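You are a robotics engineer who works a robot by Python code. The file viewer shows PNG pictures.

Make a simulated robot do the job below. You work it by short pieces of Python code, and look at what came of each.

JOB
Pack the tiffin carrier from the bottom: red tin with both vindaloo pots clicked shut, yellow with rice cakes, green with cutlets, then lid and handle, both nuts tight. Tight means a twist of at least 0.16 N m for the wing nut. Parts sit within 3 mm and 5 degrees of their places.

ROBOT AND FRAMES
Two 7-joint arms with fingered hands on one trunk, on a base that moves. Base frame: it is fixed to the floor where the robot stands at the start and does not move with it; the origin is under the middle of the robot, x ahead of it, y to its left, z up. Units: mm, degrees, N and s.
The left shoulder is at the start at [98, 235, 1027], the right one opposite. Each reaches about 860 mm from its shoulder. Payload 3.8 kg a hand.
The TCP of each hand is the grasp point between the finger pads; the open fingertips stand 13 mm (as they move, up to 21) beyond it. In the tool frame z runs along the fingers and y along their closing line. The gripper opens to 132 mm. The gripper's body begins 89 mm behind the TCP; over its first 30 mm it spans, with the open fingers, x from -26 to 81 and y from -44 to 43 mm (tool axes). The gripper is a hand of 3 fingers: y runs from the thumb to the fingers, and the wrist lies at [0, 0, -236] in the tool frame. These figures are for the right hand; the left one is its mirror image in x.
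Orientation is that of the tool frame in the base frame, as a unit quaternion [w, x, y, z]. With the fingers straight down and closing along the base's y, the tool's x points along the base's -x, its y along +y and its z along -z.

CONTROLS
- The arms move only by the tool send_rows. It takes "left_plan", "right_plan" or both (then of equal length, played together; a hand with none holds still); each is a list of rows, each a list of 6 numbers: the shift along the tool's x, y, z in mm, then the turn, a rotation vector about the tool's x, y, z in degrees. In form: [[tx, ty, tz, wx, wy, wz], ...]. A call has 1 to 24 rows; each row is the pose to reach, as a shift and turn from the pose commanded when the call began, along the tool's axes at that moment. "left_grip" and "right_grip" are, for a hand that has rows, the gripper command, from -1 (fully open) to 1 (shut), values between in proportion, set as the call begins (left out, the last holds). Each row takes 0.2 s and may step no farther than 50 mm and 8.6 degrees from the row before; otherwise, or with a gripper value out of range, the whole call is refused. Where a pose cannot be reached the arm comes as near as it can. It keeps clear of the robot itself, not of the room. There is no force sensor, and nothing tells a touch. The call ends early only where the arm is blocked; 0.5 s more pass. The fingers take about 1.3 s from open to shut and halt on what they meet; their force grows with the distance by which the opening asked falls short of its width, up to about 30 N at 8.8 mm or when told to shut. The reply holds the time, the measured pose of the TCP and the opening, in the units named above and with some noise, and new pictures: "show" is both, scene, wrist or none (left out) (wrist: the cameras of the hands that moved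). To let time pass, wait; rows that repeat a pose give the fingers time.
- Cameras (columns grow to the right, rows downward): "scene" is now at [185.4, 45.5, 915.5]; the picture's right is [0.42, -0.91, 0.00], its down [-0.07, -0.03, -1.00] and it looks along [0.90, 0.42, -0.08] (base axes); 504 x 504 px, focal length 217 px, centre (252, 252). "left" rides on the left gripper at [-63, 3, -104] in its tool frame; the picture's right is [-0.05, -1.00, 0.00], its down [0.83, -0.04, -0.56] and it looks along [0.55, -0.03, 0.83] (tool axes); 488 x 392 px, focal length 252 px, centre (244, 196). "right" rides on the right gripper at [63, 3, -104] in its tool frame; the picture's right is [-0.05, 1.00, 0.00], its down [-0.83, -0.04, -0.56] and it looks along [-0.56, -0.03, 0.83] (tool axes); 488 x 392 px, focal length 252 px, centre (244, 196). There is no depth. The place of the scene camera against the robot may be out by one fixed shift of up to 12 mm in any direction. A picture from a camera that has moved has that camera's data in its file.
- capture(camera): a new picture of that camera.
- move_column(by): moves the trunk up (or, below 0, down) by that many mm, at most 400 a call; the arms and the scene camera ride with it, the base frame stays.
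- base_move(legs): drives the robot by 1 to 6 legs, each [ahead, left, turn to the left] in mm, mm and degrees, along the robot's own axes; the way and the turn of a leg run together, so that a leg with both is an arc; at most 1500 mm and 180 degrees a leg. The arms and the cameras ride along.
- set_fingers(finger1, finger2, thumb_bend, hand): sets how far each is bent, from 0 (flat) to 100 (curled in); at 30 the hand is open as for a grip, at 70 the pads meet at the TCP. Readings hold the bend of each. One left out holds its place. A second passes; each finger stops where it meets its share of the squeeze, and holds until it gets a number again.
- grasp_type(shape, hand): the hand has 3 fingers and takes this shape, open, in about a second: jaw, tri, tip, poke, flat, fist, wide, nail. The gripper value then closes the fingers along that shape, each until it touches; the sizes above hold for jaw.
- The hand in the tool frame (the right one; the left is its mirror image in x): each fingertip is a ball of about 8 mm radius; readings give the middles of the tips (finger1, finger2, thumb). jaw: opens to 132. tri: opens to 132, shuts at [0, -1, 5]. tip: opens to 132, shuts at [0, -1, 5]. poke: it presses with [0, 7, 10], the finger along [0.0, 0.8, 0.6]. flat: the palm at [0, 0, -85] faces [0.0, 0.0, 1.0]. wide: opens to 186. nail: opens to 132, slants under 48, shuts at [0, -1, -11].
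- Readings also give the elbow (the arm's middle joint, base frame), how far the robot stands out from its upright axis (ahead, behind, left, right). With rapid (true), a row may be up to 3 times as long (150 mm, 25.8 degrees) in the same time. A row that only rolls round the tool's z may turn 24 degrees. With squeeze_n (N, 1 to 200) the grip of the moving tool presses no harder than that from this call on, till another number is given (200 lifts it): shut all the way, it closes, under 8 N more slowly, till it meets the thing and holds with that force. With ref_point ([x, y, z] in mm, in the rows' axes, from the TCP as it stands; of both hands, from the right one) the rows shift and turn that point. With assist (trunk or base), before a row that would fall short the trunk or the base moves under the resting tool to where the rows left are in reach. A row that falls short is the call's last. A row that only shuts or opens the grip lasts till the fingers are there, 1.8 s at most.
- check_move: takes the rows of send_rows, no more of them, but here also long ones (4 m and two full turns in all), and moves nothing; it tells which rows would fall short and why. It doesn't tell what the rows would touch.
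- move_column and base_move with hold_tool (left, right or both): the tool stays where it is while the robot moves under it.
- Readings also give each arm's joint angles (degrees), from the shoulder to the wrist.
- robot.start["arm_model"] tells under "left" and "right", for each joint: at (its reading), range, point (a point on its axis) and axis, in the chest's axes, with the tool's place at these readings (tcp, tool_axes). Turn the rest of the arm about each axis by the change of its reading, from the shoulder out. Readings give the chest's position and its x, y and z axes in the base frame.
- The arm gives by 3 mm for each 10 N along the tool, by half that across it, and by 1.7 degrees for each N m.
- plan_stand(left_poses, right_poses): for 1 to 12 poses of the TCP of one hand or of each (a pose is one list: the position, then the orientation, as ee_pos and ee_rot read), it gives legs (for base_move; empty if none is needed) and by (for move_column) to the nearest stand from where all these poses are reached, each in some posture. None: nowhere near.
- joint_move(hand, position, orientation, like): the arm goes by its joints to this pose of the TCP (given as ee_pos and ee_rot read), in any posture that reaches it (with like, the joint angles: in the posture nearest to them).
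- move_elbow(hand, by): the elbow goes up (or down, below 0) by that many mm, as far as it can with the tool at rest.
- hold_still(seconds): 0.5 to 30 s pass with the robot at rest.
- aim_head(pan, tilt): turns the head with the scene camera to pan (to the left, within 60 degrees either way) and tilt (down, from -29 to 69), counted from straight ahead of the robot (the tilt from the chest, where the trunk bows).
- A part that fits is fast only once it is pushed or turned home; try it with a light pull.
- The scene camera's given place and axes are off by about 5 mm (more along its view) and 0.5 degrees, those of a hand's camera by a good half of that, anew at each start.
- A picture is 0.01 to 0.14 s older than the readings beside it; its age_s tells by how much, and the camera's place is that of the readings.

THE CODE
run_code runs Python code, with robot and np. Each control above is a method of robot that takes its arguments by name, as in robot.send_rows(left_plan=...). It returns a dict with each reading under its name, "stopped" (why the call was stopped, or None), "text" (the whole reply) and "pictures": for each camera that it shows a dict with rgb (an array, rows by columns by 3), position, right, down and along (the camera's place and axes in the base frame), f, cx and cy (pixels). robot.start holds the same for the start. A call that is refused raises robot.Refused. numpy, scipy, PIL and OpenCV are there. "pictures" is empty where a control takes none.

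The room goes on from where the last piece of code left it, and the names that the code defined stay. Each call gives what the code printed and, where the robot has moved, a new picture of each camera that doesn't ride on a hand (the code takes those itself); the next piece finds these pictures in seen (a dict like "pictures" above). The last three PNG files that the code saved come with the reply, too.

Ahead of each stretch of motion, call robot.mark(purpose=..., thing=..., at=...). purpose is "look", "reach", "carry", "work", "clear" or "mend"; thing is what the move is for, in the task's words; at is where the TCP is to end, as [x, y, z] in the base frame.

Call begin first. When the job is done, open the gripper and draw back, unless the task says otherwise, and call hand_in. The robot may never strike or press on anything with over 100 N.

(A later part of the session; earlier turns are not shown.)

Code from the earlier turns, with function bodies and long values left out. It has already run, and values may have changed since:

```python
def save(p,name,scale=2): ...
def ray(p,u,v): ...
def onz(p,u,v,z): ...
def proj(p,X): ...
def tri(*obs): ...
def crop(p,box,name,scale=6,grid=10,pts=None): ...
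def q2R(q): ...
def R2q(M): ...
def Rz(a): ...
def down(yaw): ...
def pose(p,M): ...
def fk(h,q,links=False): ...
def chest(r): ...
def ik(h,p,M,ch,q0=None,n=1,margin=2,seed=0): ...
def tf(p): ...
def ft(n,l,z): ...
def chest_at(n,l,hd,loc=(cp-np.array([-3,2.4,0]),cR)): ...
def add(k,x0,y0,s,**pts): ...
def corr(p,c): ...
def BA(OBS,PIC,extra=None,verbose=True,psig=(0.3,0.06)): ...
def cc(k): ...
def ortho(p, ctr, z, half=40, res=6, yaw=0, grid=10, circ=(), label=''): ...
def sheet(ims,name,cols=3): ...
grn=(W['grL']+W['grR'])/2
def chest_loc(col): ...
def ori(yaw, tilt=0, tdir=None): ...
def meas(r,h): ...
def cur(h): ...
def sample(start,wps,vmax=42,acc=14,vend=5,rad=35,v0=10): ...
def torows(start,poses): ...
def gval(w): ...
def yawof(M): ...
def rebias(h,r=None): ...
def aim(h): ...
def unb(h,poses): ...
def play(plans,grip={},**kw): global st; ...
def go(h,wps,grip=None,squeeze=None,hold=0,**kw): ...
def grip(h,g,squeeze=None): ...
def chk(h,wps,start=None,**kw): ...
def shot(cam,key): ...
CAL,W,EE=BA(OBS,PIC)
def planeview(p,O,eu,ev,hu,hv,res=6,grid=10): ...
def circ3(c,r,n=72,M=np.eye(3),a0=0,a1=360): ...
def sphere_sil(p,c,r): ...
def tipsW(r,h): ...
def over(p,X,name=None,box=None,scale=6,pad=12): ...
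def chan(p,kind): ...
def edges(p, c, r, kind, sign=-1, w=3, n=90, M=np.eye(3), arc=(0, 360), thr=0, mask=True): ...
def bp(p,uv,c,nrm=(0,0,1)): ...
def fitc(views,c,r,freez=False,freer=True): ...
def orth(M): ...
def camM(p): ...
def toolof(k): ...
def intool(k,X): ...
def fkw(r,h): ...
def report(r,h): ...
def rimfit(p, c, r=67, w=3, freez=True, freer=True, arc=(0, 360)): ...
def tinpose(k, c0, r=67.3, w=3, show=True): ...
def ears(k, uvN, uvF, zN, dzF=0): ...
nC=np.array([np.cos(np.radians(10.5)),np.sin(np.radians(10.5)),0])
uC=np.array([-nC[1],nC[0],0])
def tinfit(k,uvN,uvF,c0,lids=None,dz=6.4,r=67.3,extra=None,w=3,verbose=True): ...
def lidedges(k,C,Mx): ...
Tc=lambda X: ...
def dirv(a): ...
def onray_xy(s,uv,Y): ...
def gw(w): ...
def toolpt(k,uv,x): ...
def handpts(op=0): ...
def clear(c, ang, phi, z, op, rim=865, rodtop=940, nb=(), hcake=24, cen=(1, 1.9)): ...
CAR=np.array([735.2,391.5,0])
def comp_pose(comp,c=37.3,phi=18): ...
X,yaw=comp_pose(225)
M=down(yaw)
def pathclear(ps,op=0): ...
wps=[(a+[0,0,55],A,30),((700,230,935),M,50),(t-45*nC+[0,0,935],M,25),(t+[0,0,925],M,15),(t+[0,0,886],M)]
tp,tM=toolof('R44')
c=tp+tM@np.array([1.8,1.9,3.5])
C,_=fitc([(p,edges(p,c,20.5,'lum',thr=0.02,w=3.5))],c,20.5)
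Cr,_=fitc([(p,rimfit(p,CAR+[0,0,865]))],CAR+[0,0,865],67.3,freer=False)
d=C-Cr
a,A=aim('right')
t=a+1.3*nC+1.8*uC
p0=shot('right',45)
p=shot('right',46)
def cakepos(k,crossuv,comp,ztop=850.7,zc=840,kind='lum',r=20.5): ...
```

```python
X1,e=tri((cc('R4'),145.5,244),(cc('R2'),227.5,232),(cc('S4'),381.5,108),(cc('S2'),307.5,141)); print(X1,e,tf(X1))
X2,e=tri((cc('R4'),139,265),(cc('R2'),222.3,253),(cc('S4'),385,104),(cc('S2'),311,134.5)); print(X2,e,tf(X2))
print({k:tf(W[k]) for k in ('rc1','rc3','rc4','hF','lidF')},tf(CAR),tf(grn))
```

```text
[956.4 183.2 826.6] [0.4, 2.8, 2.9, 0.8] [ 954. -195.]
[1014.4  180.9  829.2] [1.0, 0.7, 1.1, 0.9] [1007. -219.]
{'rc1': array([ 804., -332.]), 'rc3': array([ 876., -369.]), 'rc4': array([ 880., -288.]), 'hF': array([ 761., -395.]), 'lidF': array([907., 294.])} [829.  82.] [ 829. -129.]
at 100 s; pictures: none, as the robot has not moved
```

```python
a,A=aim('right'); X,yaw=comp_pose(135,phi=17); M=down(yaw)
g=np.array([873.5,0,0])-M@np.array([1.5,1,0])
robot.mark(purpose='reach',thing='rice cake',at=[float(g[0]),float(g[1]),785])
wps=[(np.r_[a[:2],920],A,15),(a*[1,1,0]-50*nC+[0,0,925],A,22),((700,230,915),down(-90),50),(g+[0,0,850],M,25),(g+[0,0,815],M)]
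print(pathclear(sample(aim('right'),wps),3))
go('right',wps,vmax=44,v0=8,vend=4)
def seecake(h,key,c,kind='lum',r=20.5,sign=-1):
    p=shot(h,key); k=h[0].upper()+str(key); c=np.array(c,float)
    for w in (5,3): c,_=fitc([(p,edges(p,c,r,kind,sign=sign,thr=0.015,w=w))],c,r,freer=False)
    ct=intool(k,c); print('tool',ct.round(2),toolof(k)[0].round(1)); over(p,[circ3(c,r)],'a.png',scale=5,pad=45); return c,ct
c,ct=seecake('right',47,[873.5,0,781.3])
```

```text
10.5
right t 103.4 p [872.8  -2.9 814.6] yaw -51.8 dev [-0.9 -1.1 -0.4] fkdev [-0.9 -0.6 -1.2] [-0.1  0.2 -0.3] w 43.1 bend [57.0, 57.0, 57.0] tips [[11.5, 30.3, 4.6], [-12.3, 30.1, 5.8], [0.3, -30.0, 5.0]] q [96, 77, -70, 74, 94, -84, 5] chest [203.0, 142.6, 1068.4]
circle [872.32   1.44 781.3 ] r 20.50 n [89] mad 0.61
circle [872.33   1.51 781.3 ] r 20.50 n [87] mad 0.57
tool [ 3.03  1.65 34.19] [873.   -1.9 815.5]
at 103 s; pictures: scene, a.png
```

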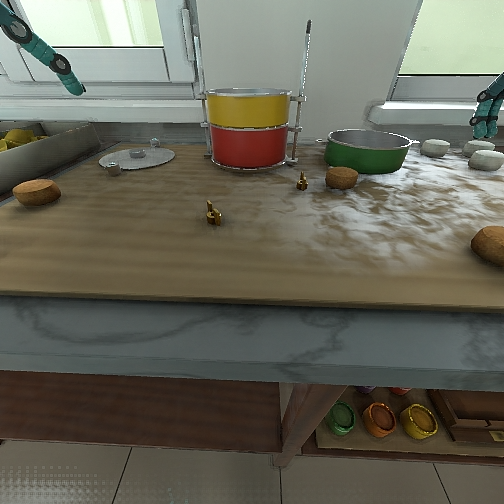

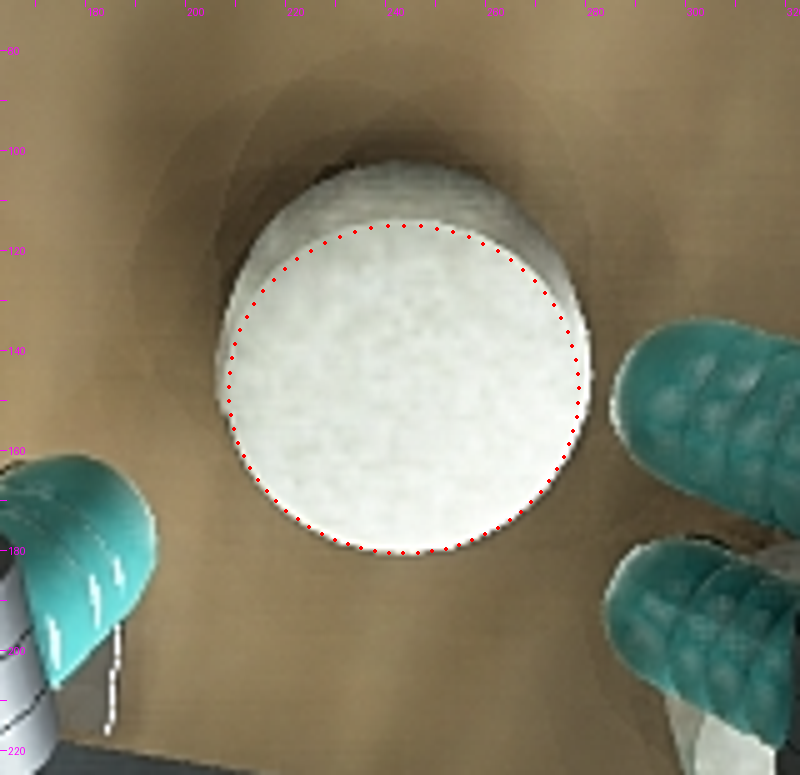

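```python
def pick(h,ct,z,op=56,sq=6,want=(1.8,1.7),zbias=0):
    a,A=aim(h); d=A@np.array([ct[0]-want[0],ct[1]-want[1],0]); t=a+d; t[2]=z-zbias
    go(h,[(t+[0,0,14],A),(t,A)],grip=gw(op),vmax=9,rad=5,v0=4,acc=3,vend=2.5)
    grip(h,1,squeeze=sq)
pick('right',ct,785.2,zbias=-0.5)
c,ct=seecake('right',48,toolof('R47')[0]*0+np.r_[c[:2],781.3])
```

```text
right t 105.1 p [871.8  -0.9 787.4] yaw -51.8 dev [-1.  -0.   1.7] fkdev [-0.1 -0.7  0.7] [-0.1  0.2 -0.3] w 55.4 bend [53.0, 53.0, 54.0] tips [[12.0, 35.8, 5.0], [-12.1, 36.3, 5.4], [-0.3, -37.3, 4.9]] q [93, 76, -70, 73, 93, -81, 5] chest [202.9, 142.6, 1068.4]
right t 106.4 p [871.9  -1.  787.6] yaw -51.8 dev [-0.9 -0.1  1.9] fkdev [-0.1 -0.7  0.7] [ 0.   0.1 -0.3] w 34.7 bend [59.0, 59.0, 59.0] tips [[11.1, 24.9, 5.5], [-12.0, 26.4, 5.4], [0.1, -27.0, 4.3]] q [93, 76, -70, 73, 93, -81, 5] chest [203.0, 142.6, 1068.4]
circle [873.74   2.22 781.3 ] r 20.50 n [65] mad 0.33
circle [873.58   2.2  781.3 ] r 20.50 n [66] mad 0.34
tool [1.98 0.24 6.27] [8.746e+02 5.000e-01 7.876e+02]
at 106 s; pictures: scene, a.png
```

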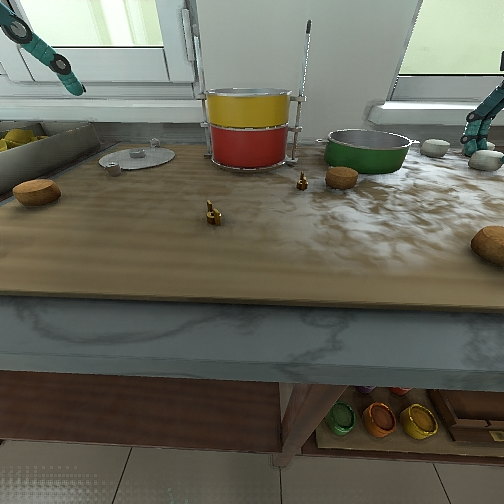

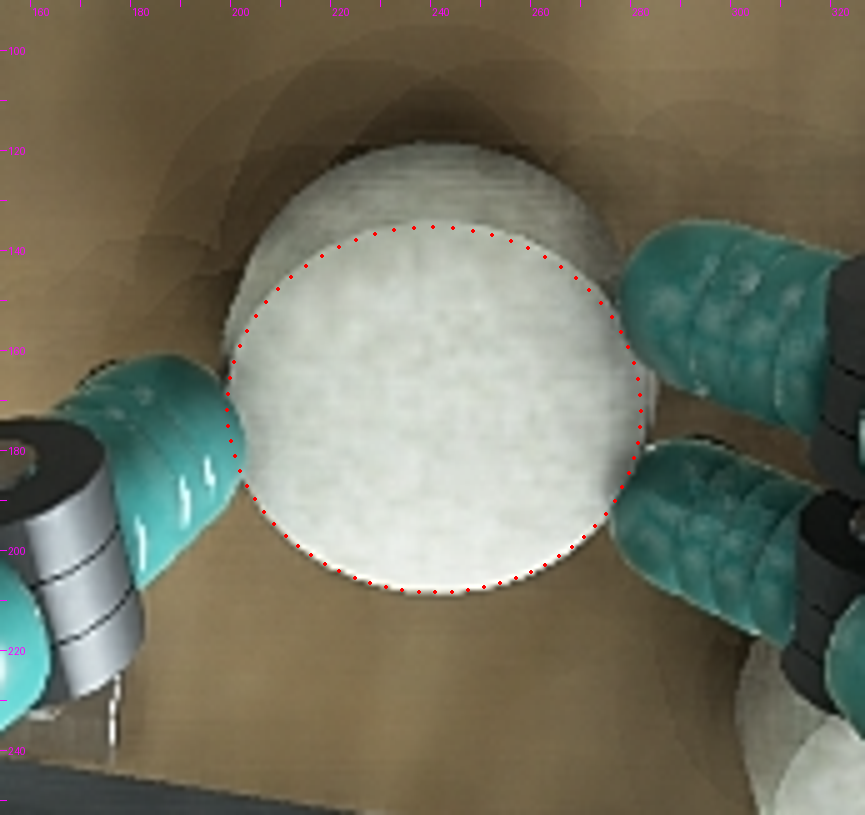

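```python
a,A=aim('right')
robot.mark(purpose='carry',thing='rice cake',at=[float(X[0]),float(X[1]),868])
go('right',[(a+[0,0,18],A)],vmax=10,v0=4,acc=4,vend=6)
tp,tM=toolof('R48'); c0=ct.copy()
p=shot('right',49); tp,tM=toolof('R49'); c=tp+tM@c0; C,rr=fitc([(p,edges(p,c,20.5,'lum',thr=0.02,w=3.5))],c,20.5); ct=intool('R49',C); print(ct)
sheet([crop(cc(k),(170,100,320,240),'t.jpg',4) for k in ('R48','R49')],'a.png',2)
```

```text
right t 107.3 p [871.7  -2.1 804.7] yaw -51.8 dev [-1.1 -1.2  1. ] fkdev [-0.7 -1.   1.5] [ 0.   0.1 -0.3] w 34.6 bend [60.0, 60.0, 59.0] tips [[12.4, 25.2, 4.8], [-12.0, 24.7, 4.8], [-0.4, -26.3, 4.0]] q [97, 78, -73, 74, 95, -82, 6] chest [202.1, 142.9, 1065.8]
circle [871.73   2.85 799.75] r 20.80 n [62] mad 0.18
[3.1564615  0.73970214 6.26682138]
at 107 s; pictures: scene, a.png
```

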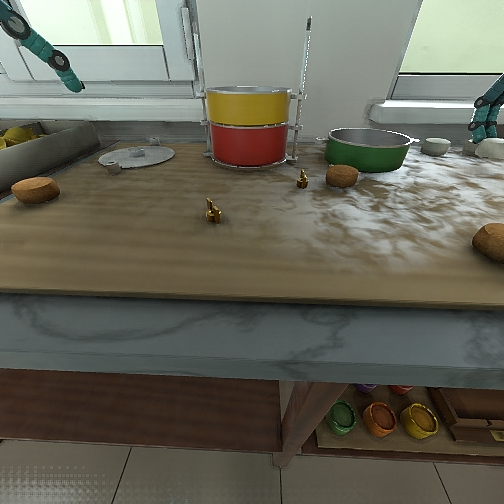

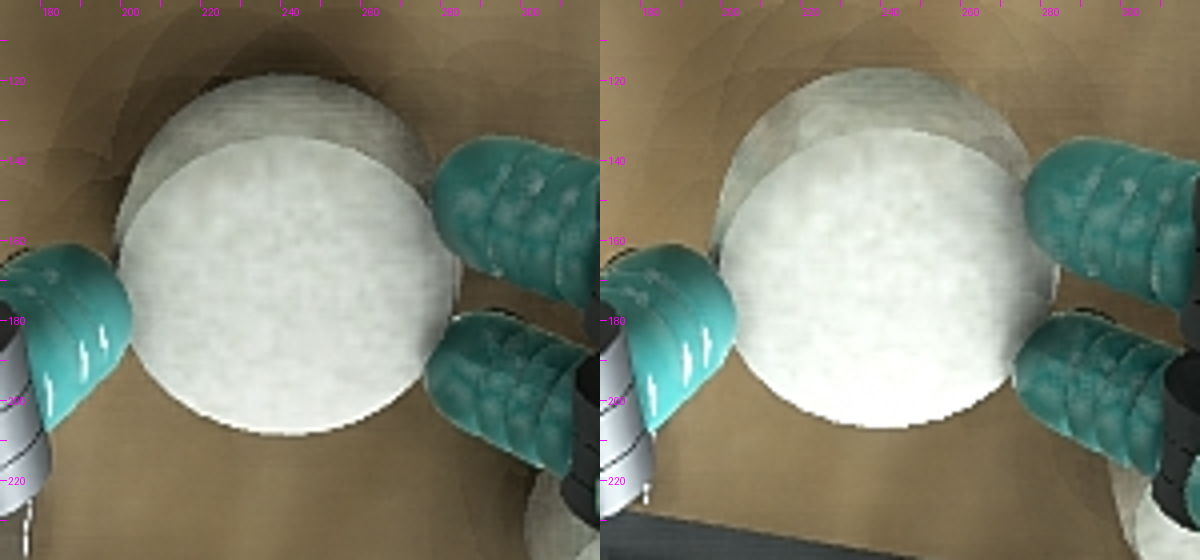

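```python
st=robot.hold_still(seconds=1.0); report(st,'right')
p=shot('right',50); tp,tM=toolof('R50'); c=tp+tM@c0; C,rr=fitc([(p,edges(p,c,20.5,'lum',thr=0.02,w=3.5))],c,20.5); ct=intool('R50',C); print(ct)
```

```text
right t 108.3 p [872.1  -1.7 803.2] yaw -51.8 dev [-0.7 -0.8 -0.5] fkdev [-1.3 -0.7  0.3] [-0.1  0.2 -0.3] w 34.6 bend [60.0, 60.0, 59.0] tips [[12.4, 25.2, 4.8], [-12.0, 24.7, 4.8], [-0.4, -26.3, 4.0]] q [97, 77, -73, 74, 95, -82, 6] chest [202.1, 142.9, 1065.8]
circle [871.51   3.   799.24] r 20.79 n [63] mad 0.19
[3.16316202 0.72676972 6.26647659]
at 108 s; pictures: scene
```

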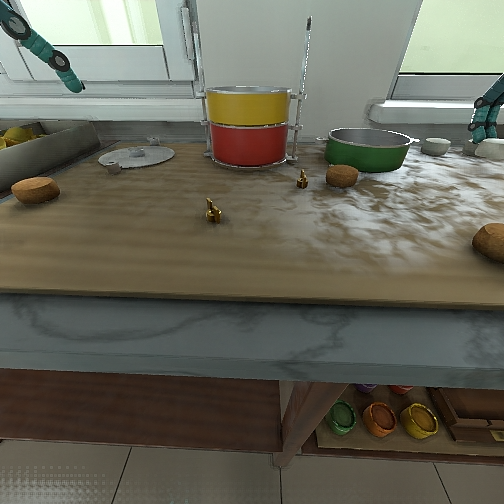

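```python
a,A=aim('right'); t=X-M@np.array([2.8,0.7,0])
wps=[(a+[0,0,55],A,30),((690,240,930),M,50),(t-30*nC-25*uC+[0,0,930],M,25),(t+[0,0,922],M,15),(t+[0,0,888],M)]
print(pathclear(sample(aim('right'),wps)))
go('right',wps,vmax=38,acc=9,v0=8,vend=3)
def hovercheck(h,key,ct,kind='lum',r=20.5,rim=865,sign=-1):
    p=shot(h,key); k=h[0].upper()+str(key); tp,tM=toolof(k); c=tp+tM@np.array(ct)
    C,rr=fitc([(p,edges(p,c,r,kind,sign=sign,thr=0.015,w=3))],c,r); print('cake tool',intool(k,C).round(2),'tcp',tp.round(1))
    im1=ortho(p,CAR,rim-25,30,10,10.5,grid=5); im2=over(p,[circ3(C,rr)],'t.jpg',box=(100,0,400,260),scale=3)
    sheet([im1,im2],'a.png',2); d=C-CAR; print('cake vs CAR n %.1f u %.1f'%(d@nC,d@uC)); return C
C=hovercheck('right',51,[2.8,0.7,6.5])
```

```text
6.9
right t 112.8 p [706.4 409.5 885.7] yaw -51.7 dev [ 0.7 -0.5 -2.3] fkdev [ 0.4  1.  -2.2] [-0.2  0.4 -0.2] w 34.6 bend [60.0, 60.0, 59.0] tips [[12.4, 25.2, 4.8], [-12.2, 23.9, 5.1], [-0.4, -26.3, 4.0]] q [122, 23, -74, 49, 93, -94, 39] chest [202.2, 143.0, 1065.4]
circle [705.68 414.06 879.68] r 21.17 n [56] mad 0.19
cake tool [ 3.99 -0.    6.51] tcp [708.2 410.9 886.2]
cake vs CAR n -24.9 u 27.6
at 113 s; pictures: scene, a.png
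```

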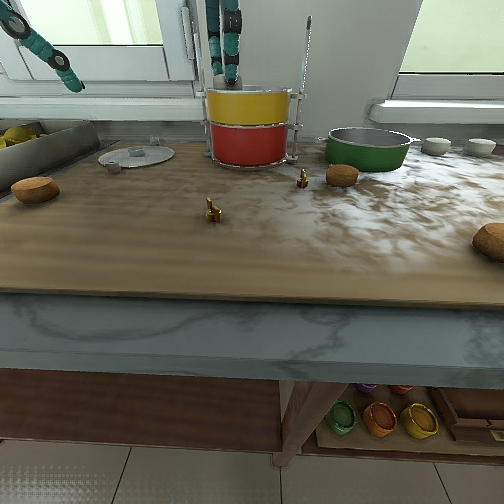

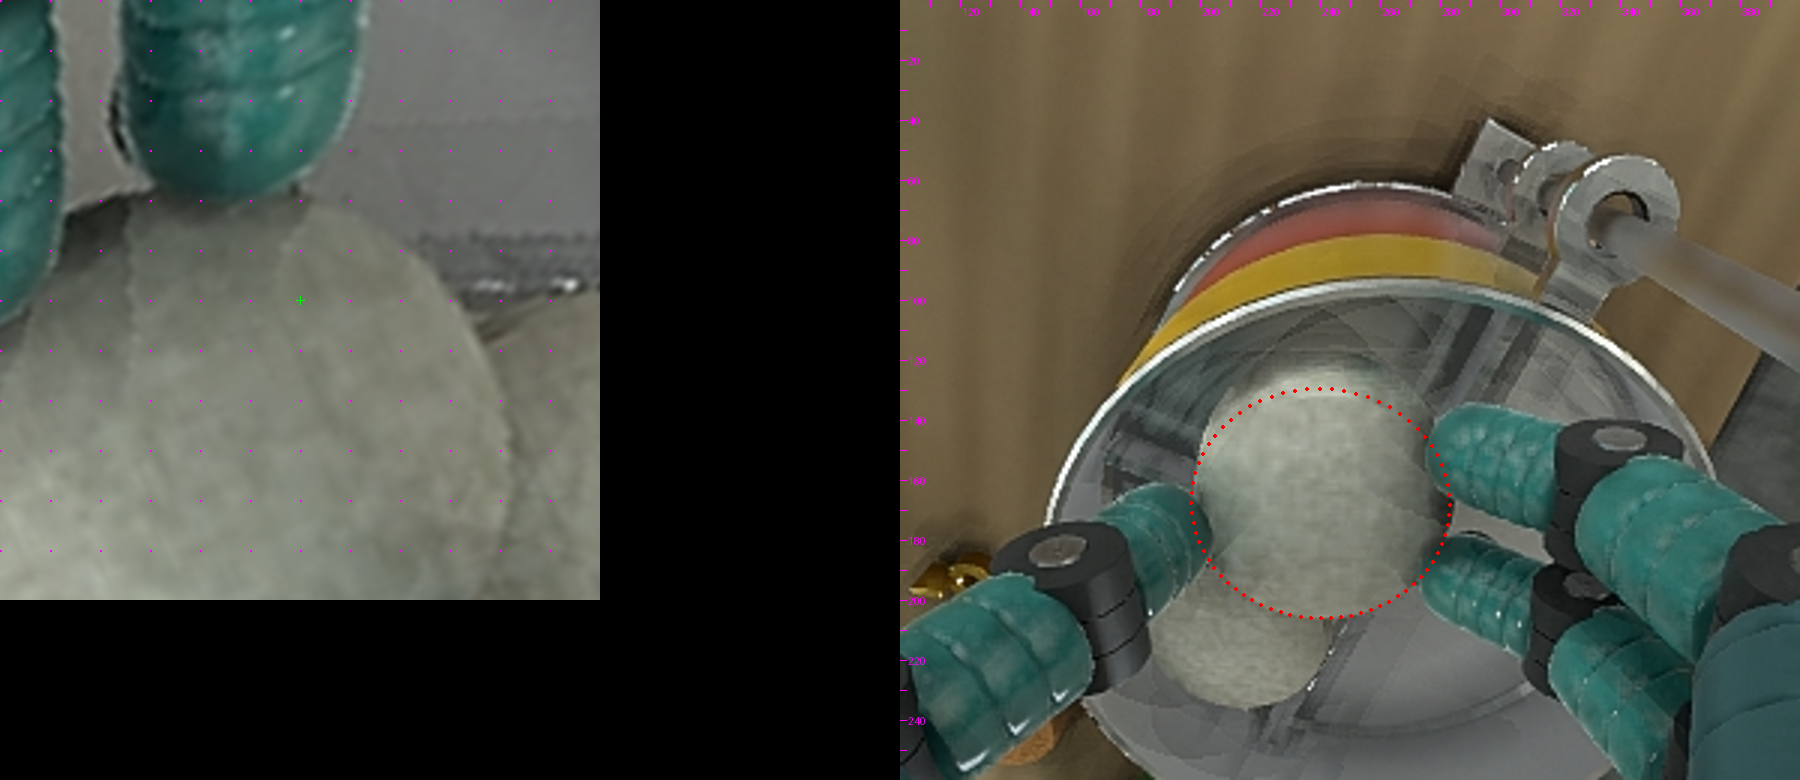

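```python
p=cc('R51'); Cr,_=fitc([(p,rimfit(p,CAR+[0,0,865]))],CAR+[0,0,865],67.3,freer=False); fitc([(p,rimfit(p,CAR+[0,0,865]))],CAR+[0,0,865],67.3,freer=False,freez=True)
tp,tM=toolof('R51'); Cm=tp+tM@np.array([2.3,0.2,18]); d=Cm-Cr; print(d@nC,d@uC)
ortho(p,Cr,840,80,6,10.5,circ=[66]).save('a.png')
```

```text
circle [734.54 392.29 865.  ] r 67.30 n [116] mad 0.44
circle [734.66 393.13 865.93] r 67.30 n [116] mad 0.17
-23.513691142293002 25.22284746392847
at 113 s; pictures: a.png
```

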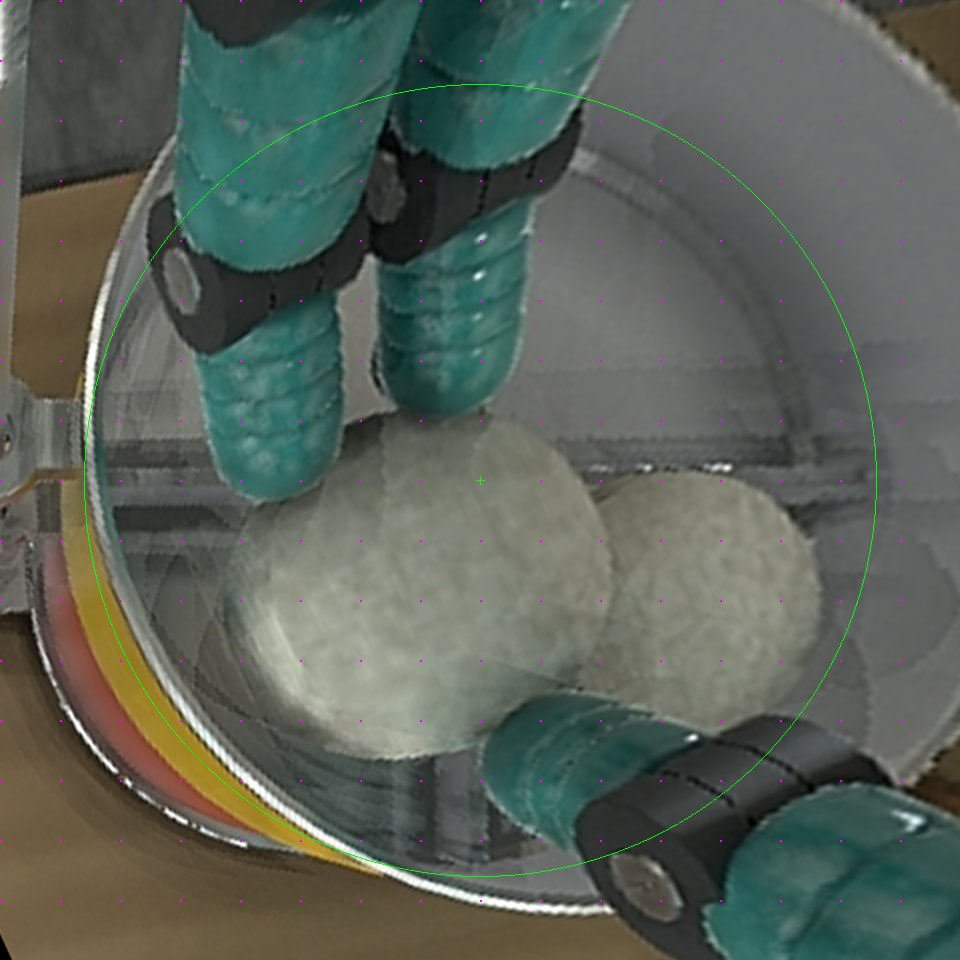

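```python
def place(h,dn,du,dz,op=43,key=None):
    a,A=aim(h); t=a+dn*nC+du*uC
    go(h,[(t-[0,0,min(6,dz/3)],A),(t-[0,0,dz],A)],vmax=8,rad=3,v0=5,vend=3)
    robot.mark(purpose='clear',thing=THING,at=[float(t[0]),float(t[1]),float(t[2]+40)])
    grip(h,gw(op))
    p=shot(h,key); save(p,'a.png'); return p
THING='rice cake'
p=place('right',-2.8,2.4,18.5,key=52)
Cr,_=fitc([(p,rimfit(p,CAR+[0,0,865]))],CAR+[0,0,865],67.3,freer=False,freez=True)
ortho(p,Cr,Cr[2]-14.3,80,6,10.5,circ=[66]).save('b.png')
```

```text
right t 114.0 p [702.8 410.8 868.3] yaw -51.8 dev [ 0.3 -1.  -1.2] fkdev [ 0.1 -0.7 -0.9] [-0.2  0.4 -0.3] w 35.2 bend [60.0, 61.0, 59.0] tips [[12.4, 25.2, 4.8], [-12.2, 23.9, 5.1], [-0.4, -26.3, 4.0]] q [120, 23, -74, 50, 92, -93, 40] chest [202.2, 143.0, 1065.4]
right t 115.0 p [703.2 410.7 868.6] yaw -51.8 dev [ 0.7 -1.1 -0.9] fkdev [ 0.7 -0.9 -1. ] [-0.2  0.4 -0.3] w 42.0 bend [57.0, 57.0, 57.0] tips [[12.2, 29.5, 4.5], [-12.6, 29.6, 4.4], [0.3, -29.1, 2.7]] q [120, 23, -74, 50, 92, -93, 40] chest [202.3, 143.0, 1065.4]
circle [734.   393.18 865.24] r 67.30 n [105] mad 0.22
at 115 s; pictures: scene, a.png, b.png
```

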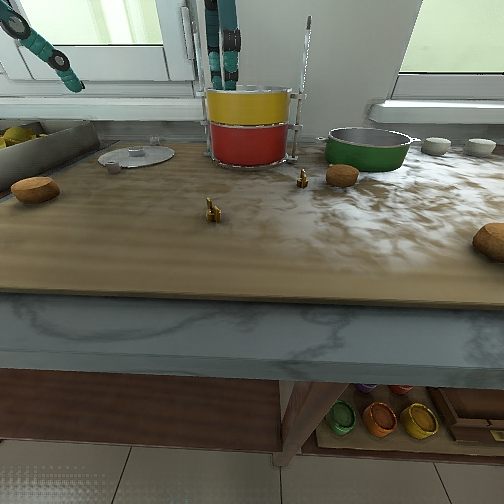

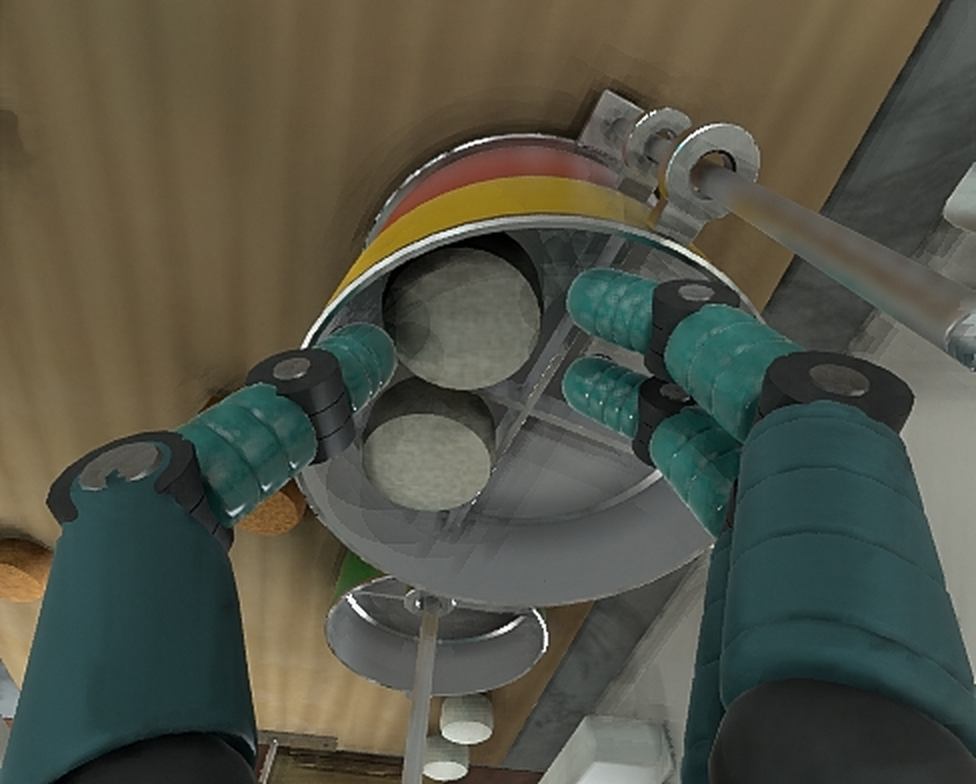

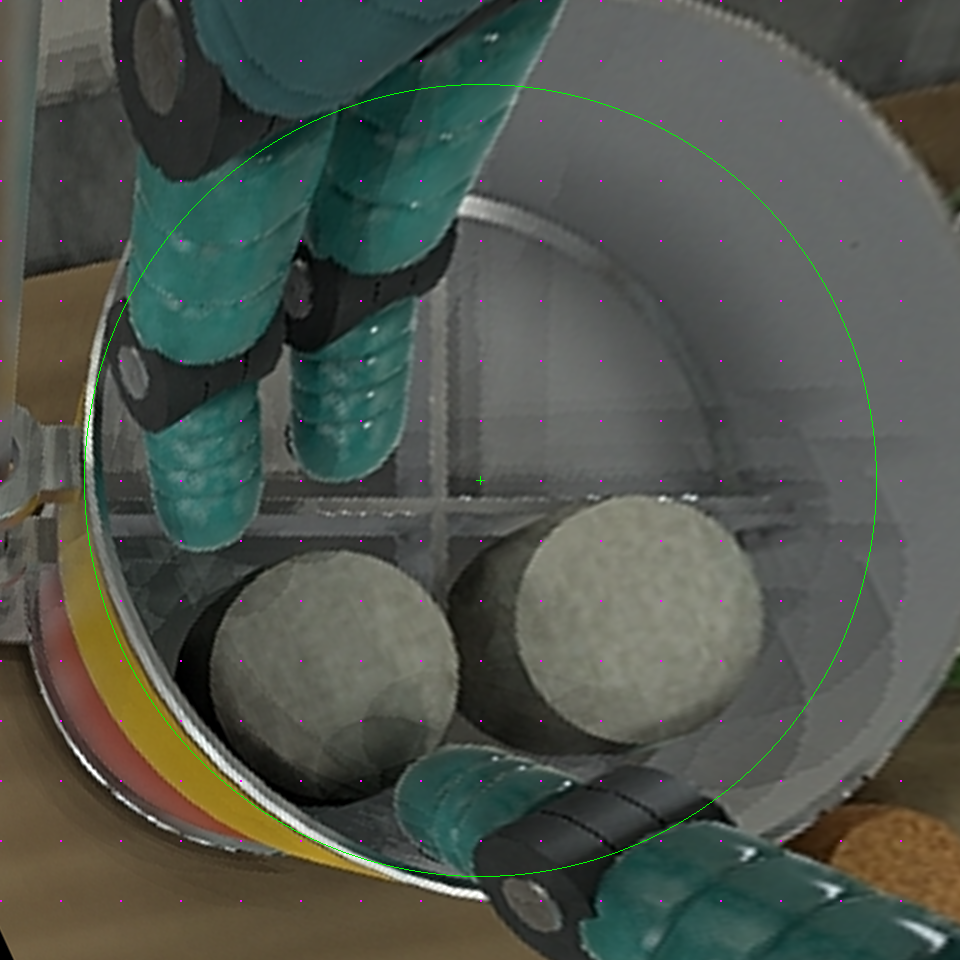

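```python
def cakes(k,guess,rim=865,dtop=14.3,kind='lum',r=20.5,sign=-1,Cr=None,show=True,thr=0.015):
    q=cc(k)
    if Cr is None: Cr,_=fitc([(q,rimfit(q,CAR+[0,0,rim]))],CAR+[0,0,rim],67.3,freer=False,freez=True)
    out=[];X=[]
    for n_,u_ in guess:
        c=Cr+n_*nC+u_*uC-[0,0,dtop]
        for w in (4,2): c,_=fitc([(q,edges(q,c,r,kind,sign=sign,thr=thr,w=w))],c,r,freer=False)
        d=c-Cr; out.append((round(d@nC,1),round(d@uC,1))); X.append(c); 
    print(out,[intool(k,x).round(1) for x in X])
    if show:
        cr=[Cr-[0,0,26.2]+t_*v for v in (nC,uC) for t_ in np.arange(-64,65,4)]
        over(q,[circ3(x,r,48) for x in X]+[np.array(cr),circ3(Cr,67.3,90)],'a.png',scale=4,pad=8)
    return out,X,Cr
o,Xs,Cr=cakes('R52',[(-32.3,24),(-23.3,-26.5)])
```

```text
circle [734.   393.18 865.24] r 67.30 n [105] mad 0.22
circle [697.76 411.25 850.94] r 20.50 n [79] mad 0.17
circle [697.76 411.27 850.94] r 20.50 n [81] mad 0.18
circle [716.02 362.95 850.94] r 20.50 n [87] mad 0.16
circle [716.04 362.97 850.94] r 20.50 n [87] mad 0.12
[(np.float64(-32.3), np.float64(24.4)), (np.float64(-23.2), np.float64(-26.4))] [array([ 3.7, -4.8, 17.7]), array([-45.5, -20.3,  17.8])]
at 115 s; pictures: a.png
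```

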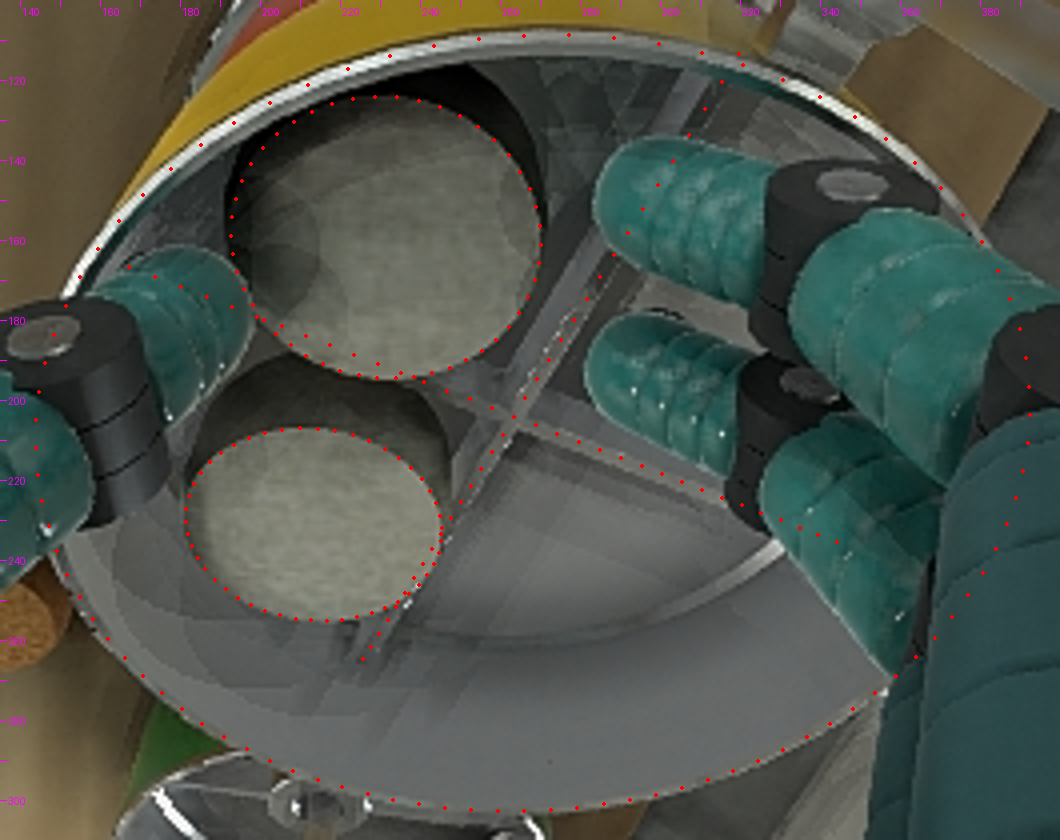

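```python
a,A=aim('right'); t=a+A@np.array([2.5,-4.3,0]); dv=5.1*nC+2.8*uC
robot.mark(purpose='work',thing='rice cake',at=[float(x) for x in t+dv-[0,0,4]])
ps=[(a+(t-a)*f+[0,0,1],A) for f in (0.4,0.8,1)]+[(t-[0,0,d],A) for d in (1.5,3.8,5.2)]+[(t-[0,0,5.2]+dv*f,A) for f in (0.3,0.65,1.0,1.1)]
play({'right':ps},{'right':gw(14)})
p=shot('right',53); print(toolof('R53')[0])
o,Xs,Cr=cakes('R53',[(-28,26.5),(-23.3,-26.5)])
```

```text
right t 117.5 p [703.4 415.5 866.9] yaw -51.7 dev [0.9 0.3 2.6] fkdev [ 1.  -0.2  2.7] [-0.2  0.5 -0.2] w 13.7 bend [68.0, 68.0, 66.0] tips [[11.5, 12.1, 3.8], [-11.7, 11.7, 4.1], [-0.9, -12.1, 1.6]] q [120, 22, -75, 48, 93, -92, 39] chest [203.5, 141.6, 1067.1]
[704.38450454 417.79473371 866.85431849]
circle [735.84 395.19 865.76] r 67.30 n [89] mad 0.15
circle [701.54 415.56 851.46] r 20.50 n [38] mad 0.36
circle [701.55 415.7  851.46] r 20.50 n [43] mad 0.23
circle [717.94 365.08 851.46] r 20.50 n [76] mad 0.12
circle [717.92 365.09 851.46] r 20.50 n [81] mad 0.13
[(np.float64(-30.0), np.float64(26.4)), (np.float64(-23.1), np.float64(-26.3))] [array([ 0.1, -3.4, 15.4]), array([-49.8, -21.9,  15.4])]
at 117 s; pictures: scene, a.png
```

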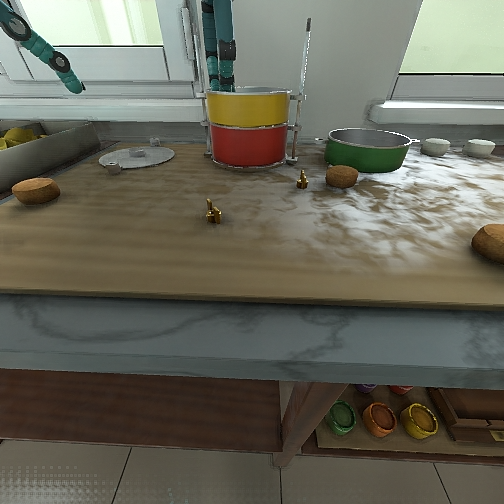

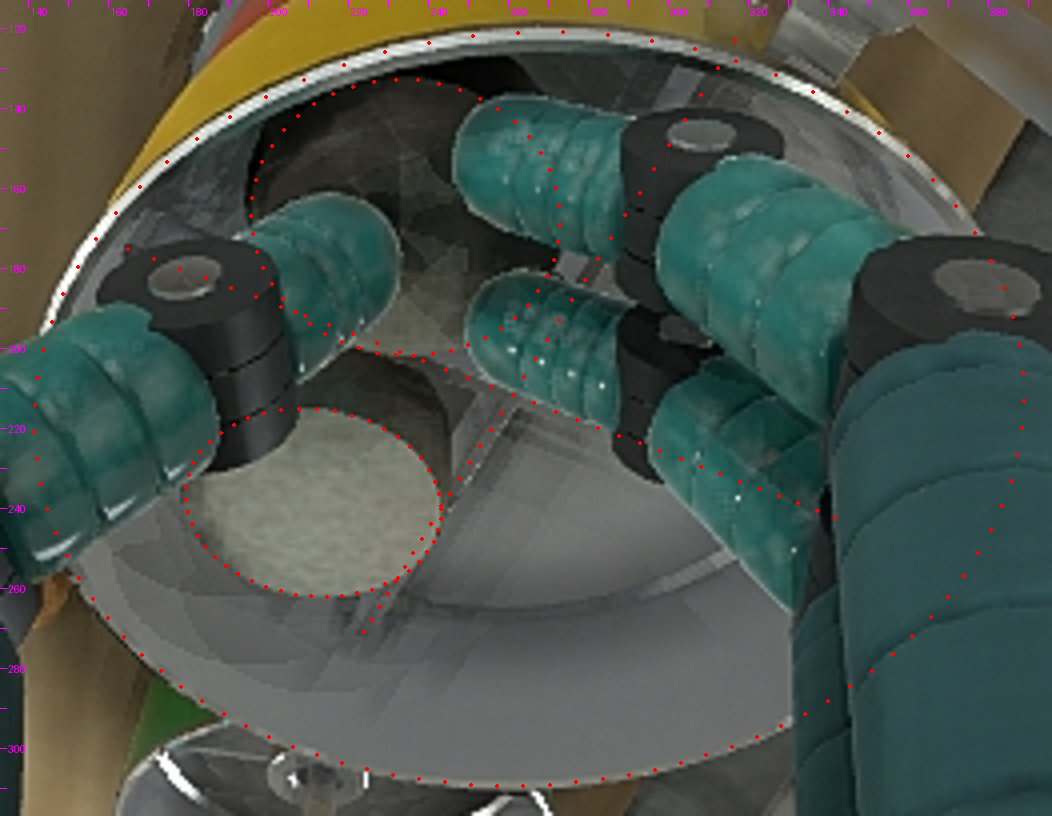

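```python
a,A=aim('right'); dv=3.2*nC+1.0*uC
t2=a+A@np.array([-49.8+1,-21.9+3,0]); dv2=-6.3*nC-1.6*uC
ps=[(a+dv*f+[0,0,0.5],A) for f in (0.5,1)]+sample((a+dv,A),[(a+dv+[0,0,11],A),(t2+[0,0,11],A),(t2+[0,0,0.7],A)],vmax=16,v0=5,acc=5,vend=3,rad=6)+[(t2+[0,0,0.7]+dv2*f,A) for f in (0.0,0.3,0.65,1.0)]
print(pathclear(ps,-14))
play({'right':ps})
p=shot('right',54); print(toolof('R54')[0])
o,Xs,Cr=cakes('R54',[(-27,27),(-26,-27)])
```

```text
8.9
right t 120.8 p [714.1 362.3 867.4] yaw -51.8 dev [ 1.9 -0.2  2.4] fkdev [ 2.2 -1.8  3.1] [-0.3  0.3 -0.3] w 14.3 bend [68.0, 68.0, 66.0] tips [[11.5, 12.1, 3.8], [-11.7, 11.7, 4.1], [0.3, -14.9, 4.5]] q [117, 34, -74, 65, 92, -93, 44] chest [203.4, 141.4, 1067.1]
[713.6060231  362.37815727 867.47417432]
circle [733.92 392.98 865.52] r 67.30 n [86] mad 0.20
circle [700.07 414.76 851.22] r 20.50 n [76] mad 0.22
circle [700.   414.75 851.22] r 20.50 n [78] mad 0.27
circle [716.06 364.14 851.22] r 20.50 n [41] mad 0.40
circle [715.95 363.98 851.22] r 20.50 n [34] mad 0.21
[(np.float64(-29.4), np.float64(27.6)), (np.float64(-23.0), np.float64(-25.2))] [array([49.5, 21.9, 16.2]), array([-0.2,  2.9, 16.2])]
at 121 s; pictures: scene, a.png
```

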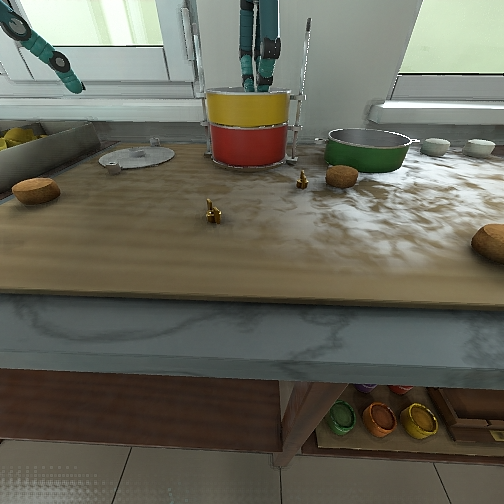

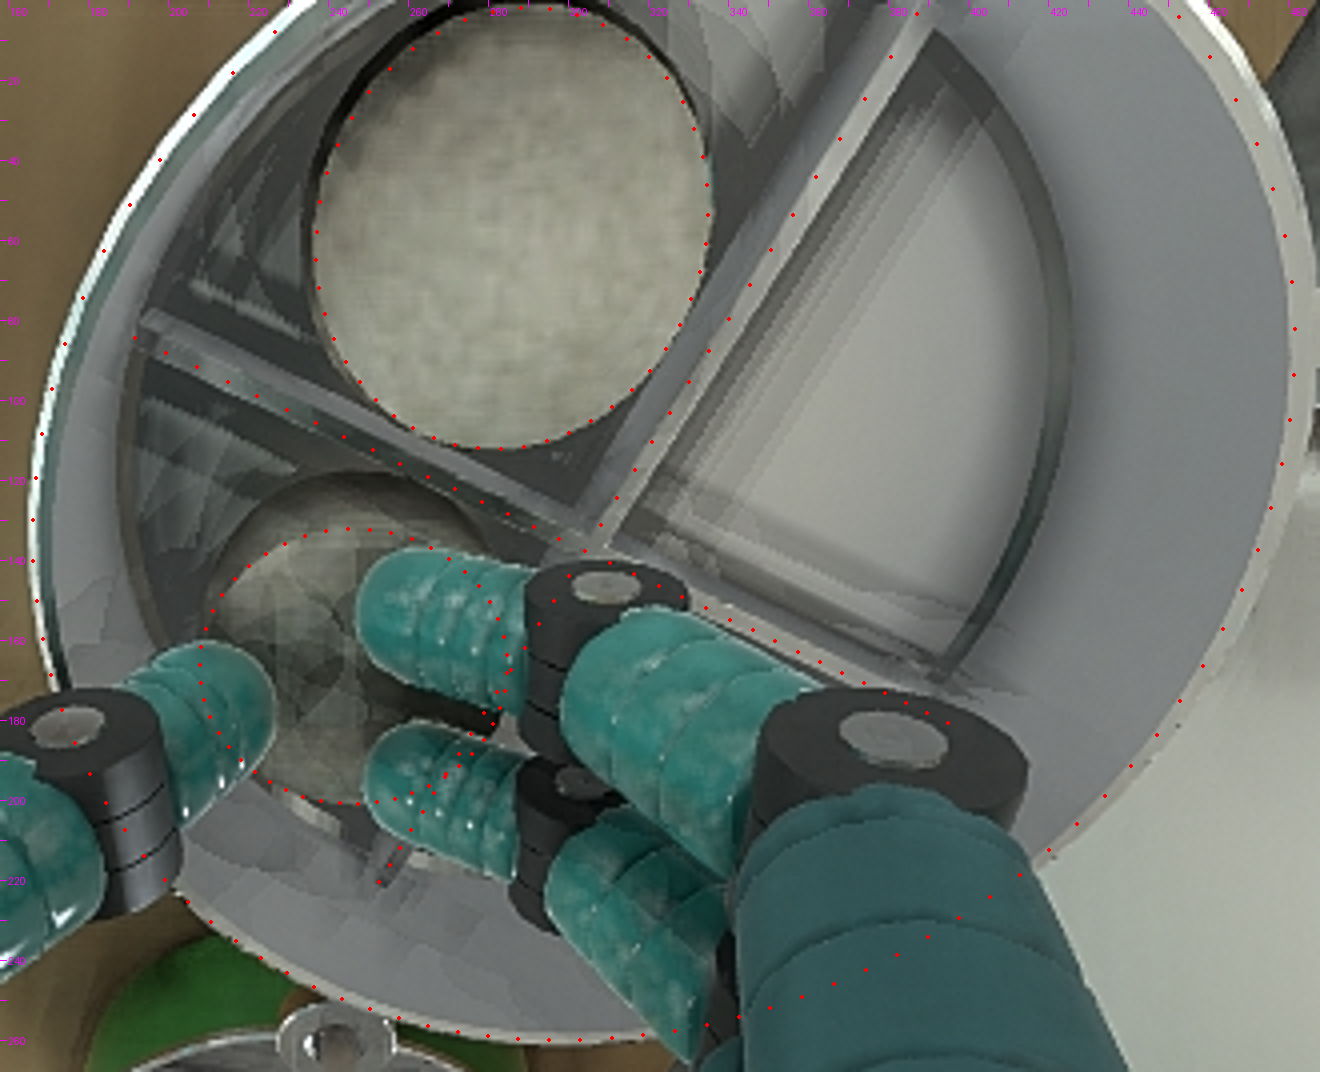

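```python
a,A=aim('right'); dv=-4.6*nC-1.6*uC
play({'right':[(a+dv*f-[0,0,0.3],A) for f in (0.33,0.66,1)]})
p=shot('right',55); print(toolof('R55')[0])
o,Xs,Cr=cakes('R55',[(-29,27),(-26,-27)])
```

```text
right t 121.9 p [709.2 360.9 869.2] yaw -52.0 dev [1.2 0.8 4.5] fkdev [ 2.7 -0.9  4.7] [-0.  -0.1 -0.5] w 13.0 bend [64.0, 64.0, 66.0] tips [[11.8, 16.9, 5.7], [-12.1, 16.9, 6.1], [0.3, -14.9, 4.5]] q [117, 34, -73, 67, 92, -93, 45] chest [203.6, 141.6, 1067.1]
[710.698917   360.84539882 870.44355098]
circle [734.61 392.9  866.18] r 67.30 n [86] mad 0.21
circle [700.77 414.63 851.88] r 20.50 n [76] mad 0.24
circle [700.77 414.66 851.88] r 20.50 n [82] mad 0.29
circle [716.66 365.18 851.88] r 20.50 n [41] mad 0.16
circle [716.64 365.21 851.88] r 20.50 n [45] mad 0.17
[(np.float64(-29.3), np.float64(27.6)), (np.float64(-22.7), np.float64(-24.0))] [array([48.5, 25.4, 18.5]), array([-0.2,  7.4, 18.6])]
at 122 s; pictures: scene, a.png
```

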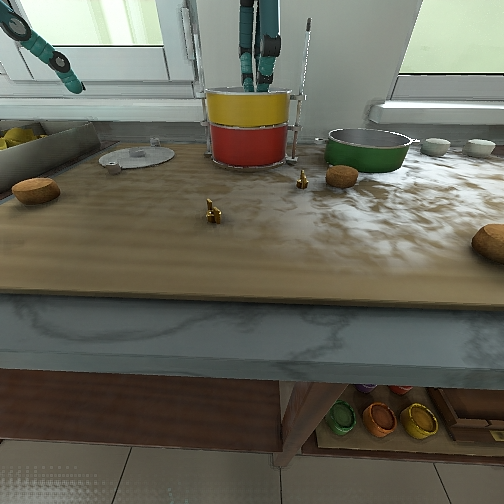

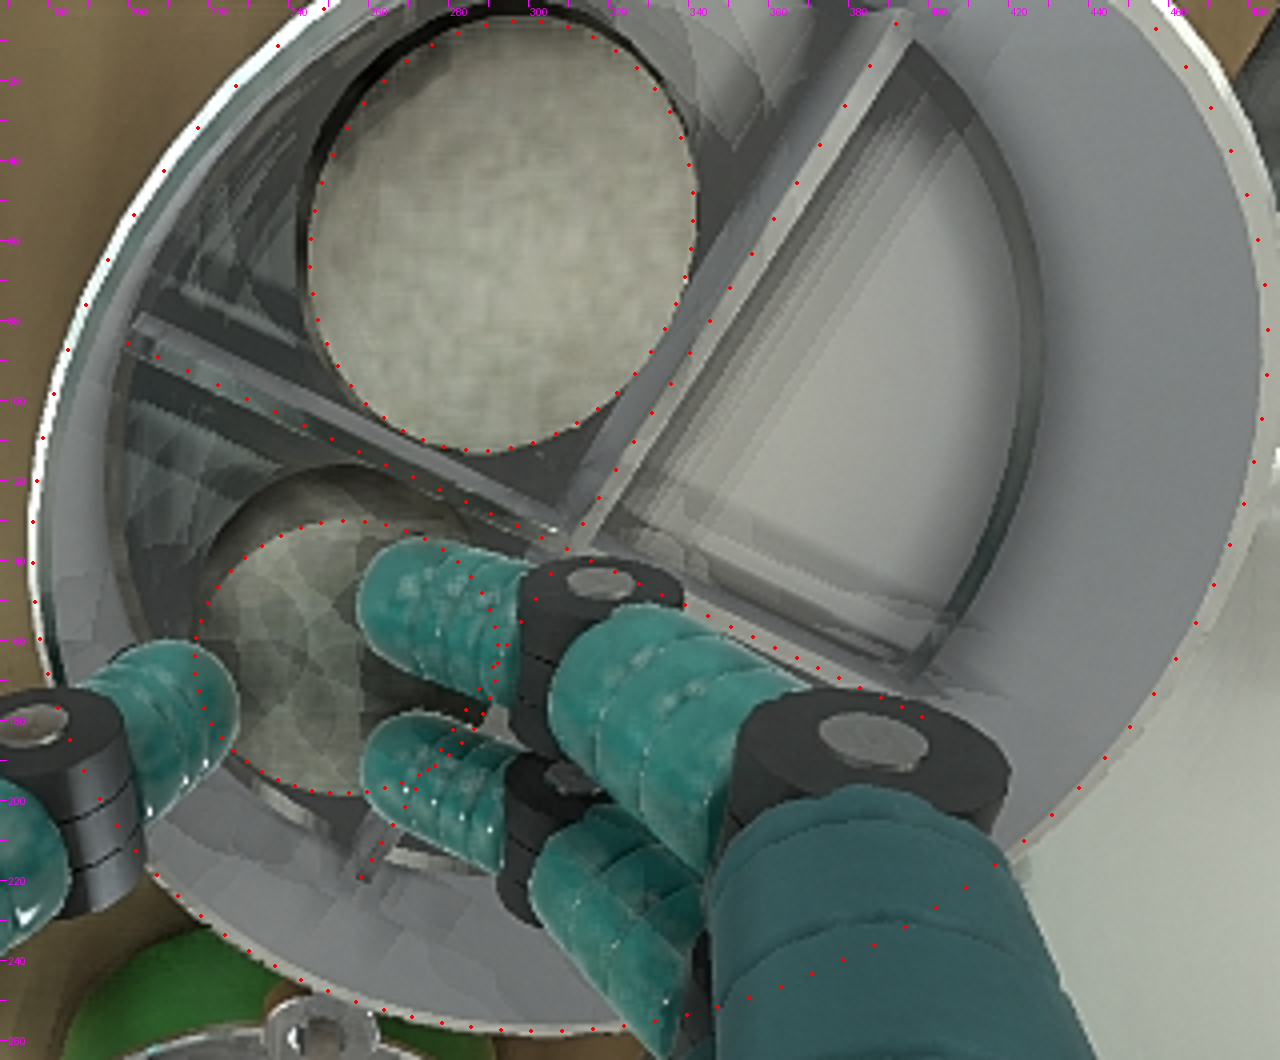

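```python
a,A=aim('right')
play({'right':[(a+[0,0,1.0],A)]*2},{'right':gw(14)},squeeze_n=25)
p=shot('right',56); print(toolof('R56')[0])
o,Xs,Cr=cakes('R56',[(-29,27),(-26,-26)])
```

```text
right t 122.6 p [709.6 361.  868.9] yaw -51.8 dev [1.6 0.9 3.2] fkdev [ 2.6 -0.7  3.3] [ 0.   0.1 -0.3] w 14.2 bend [65.0, 65.0, 65.0] tips [[12.7, 15.8, 5.6], [-11.8, 16.0, 6.0], [0.3, -14.9, 4.5]] q [117, 34, -73, 67, 92, -93, 45] chest [203.8, 141.8, 1067.1]
[710.65310443 361.21759626 869.33749482]
circle [733.89 393.25 865.38] r 67.30 n [79] mad 0.16
circle [700.19 414.71 851.08] r 20.50 n [75] mad 0.21
circle [700.13 414.75 851.08] r 20.50 n [82] mad 0.26
circle [716.04 365.24 851.08] r 20.50 n [47] mad 0.15
circle [716.05 365.29 851.08] r 20.50 n [42] mad 0.15
[(np.float64(-29.3), np.float64(27.3)), (np.float64(-22.6), np.float64(-24.2))] [array([48.5, 24.9, 18.3]), array([-0.2,  6.8, 18.2])]
at 123 s; pictures: scene, a.png
```

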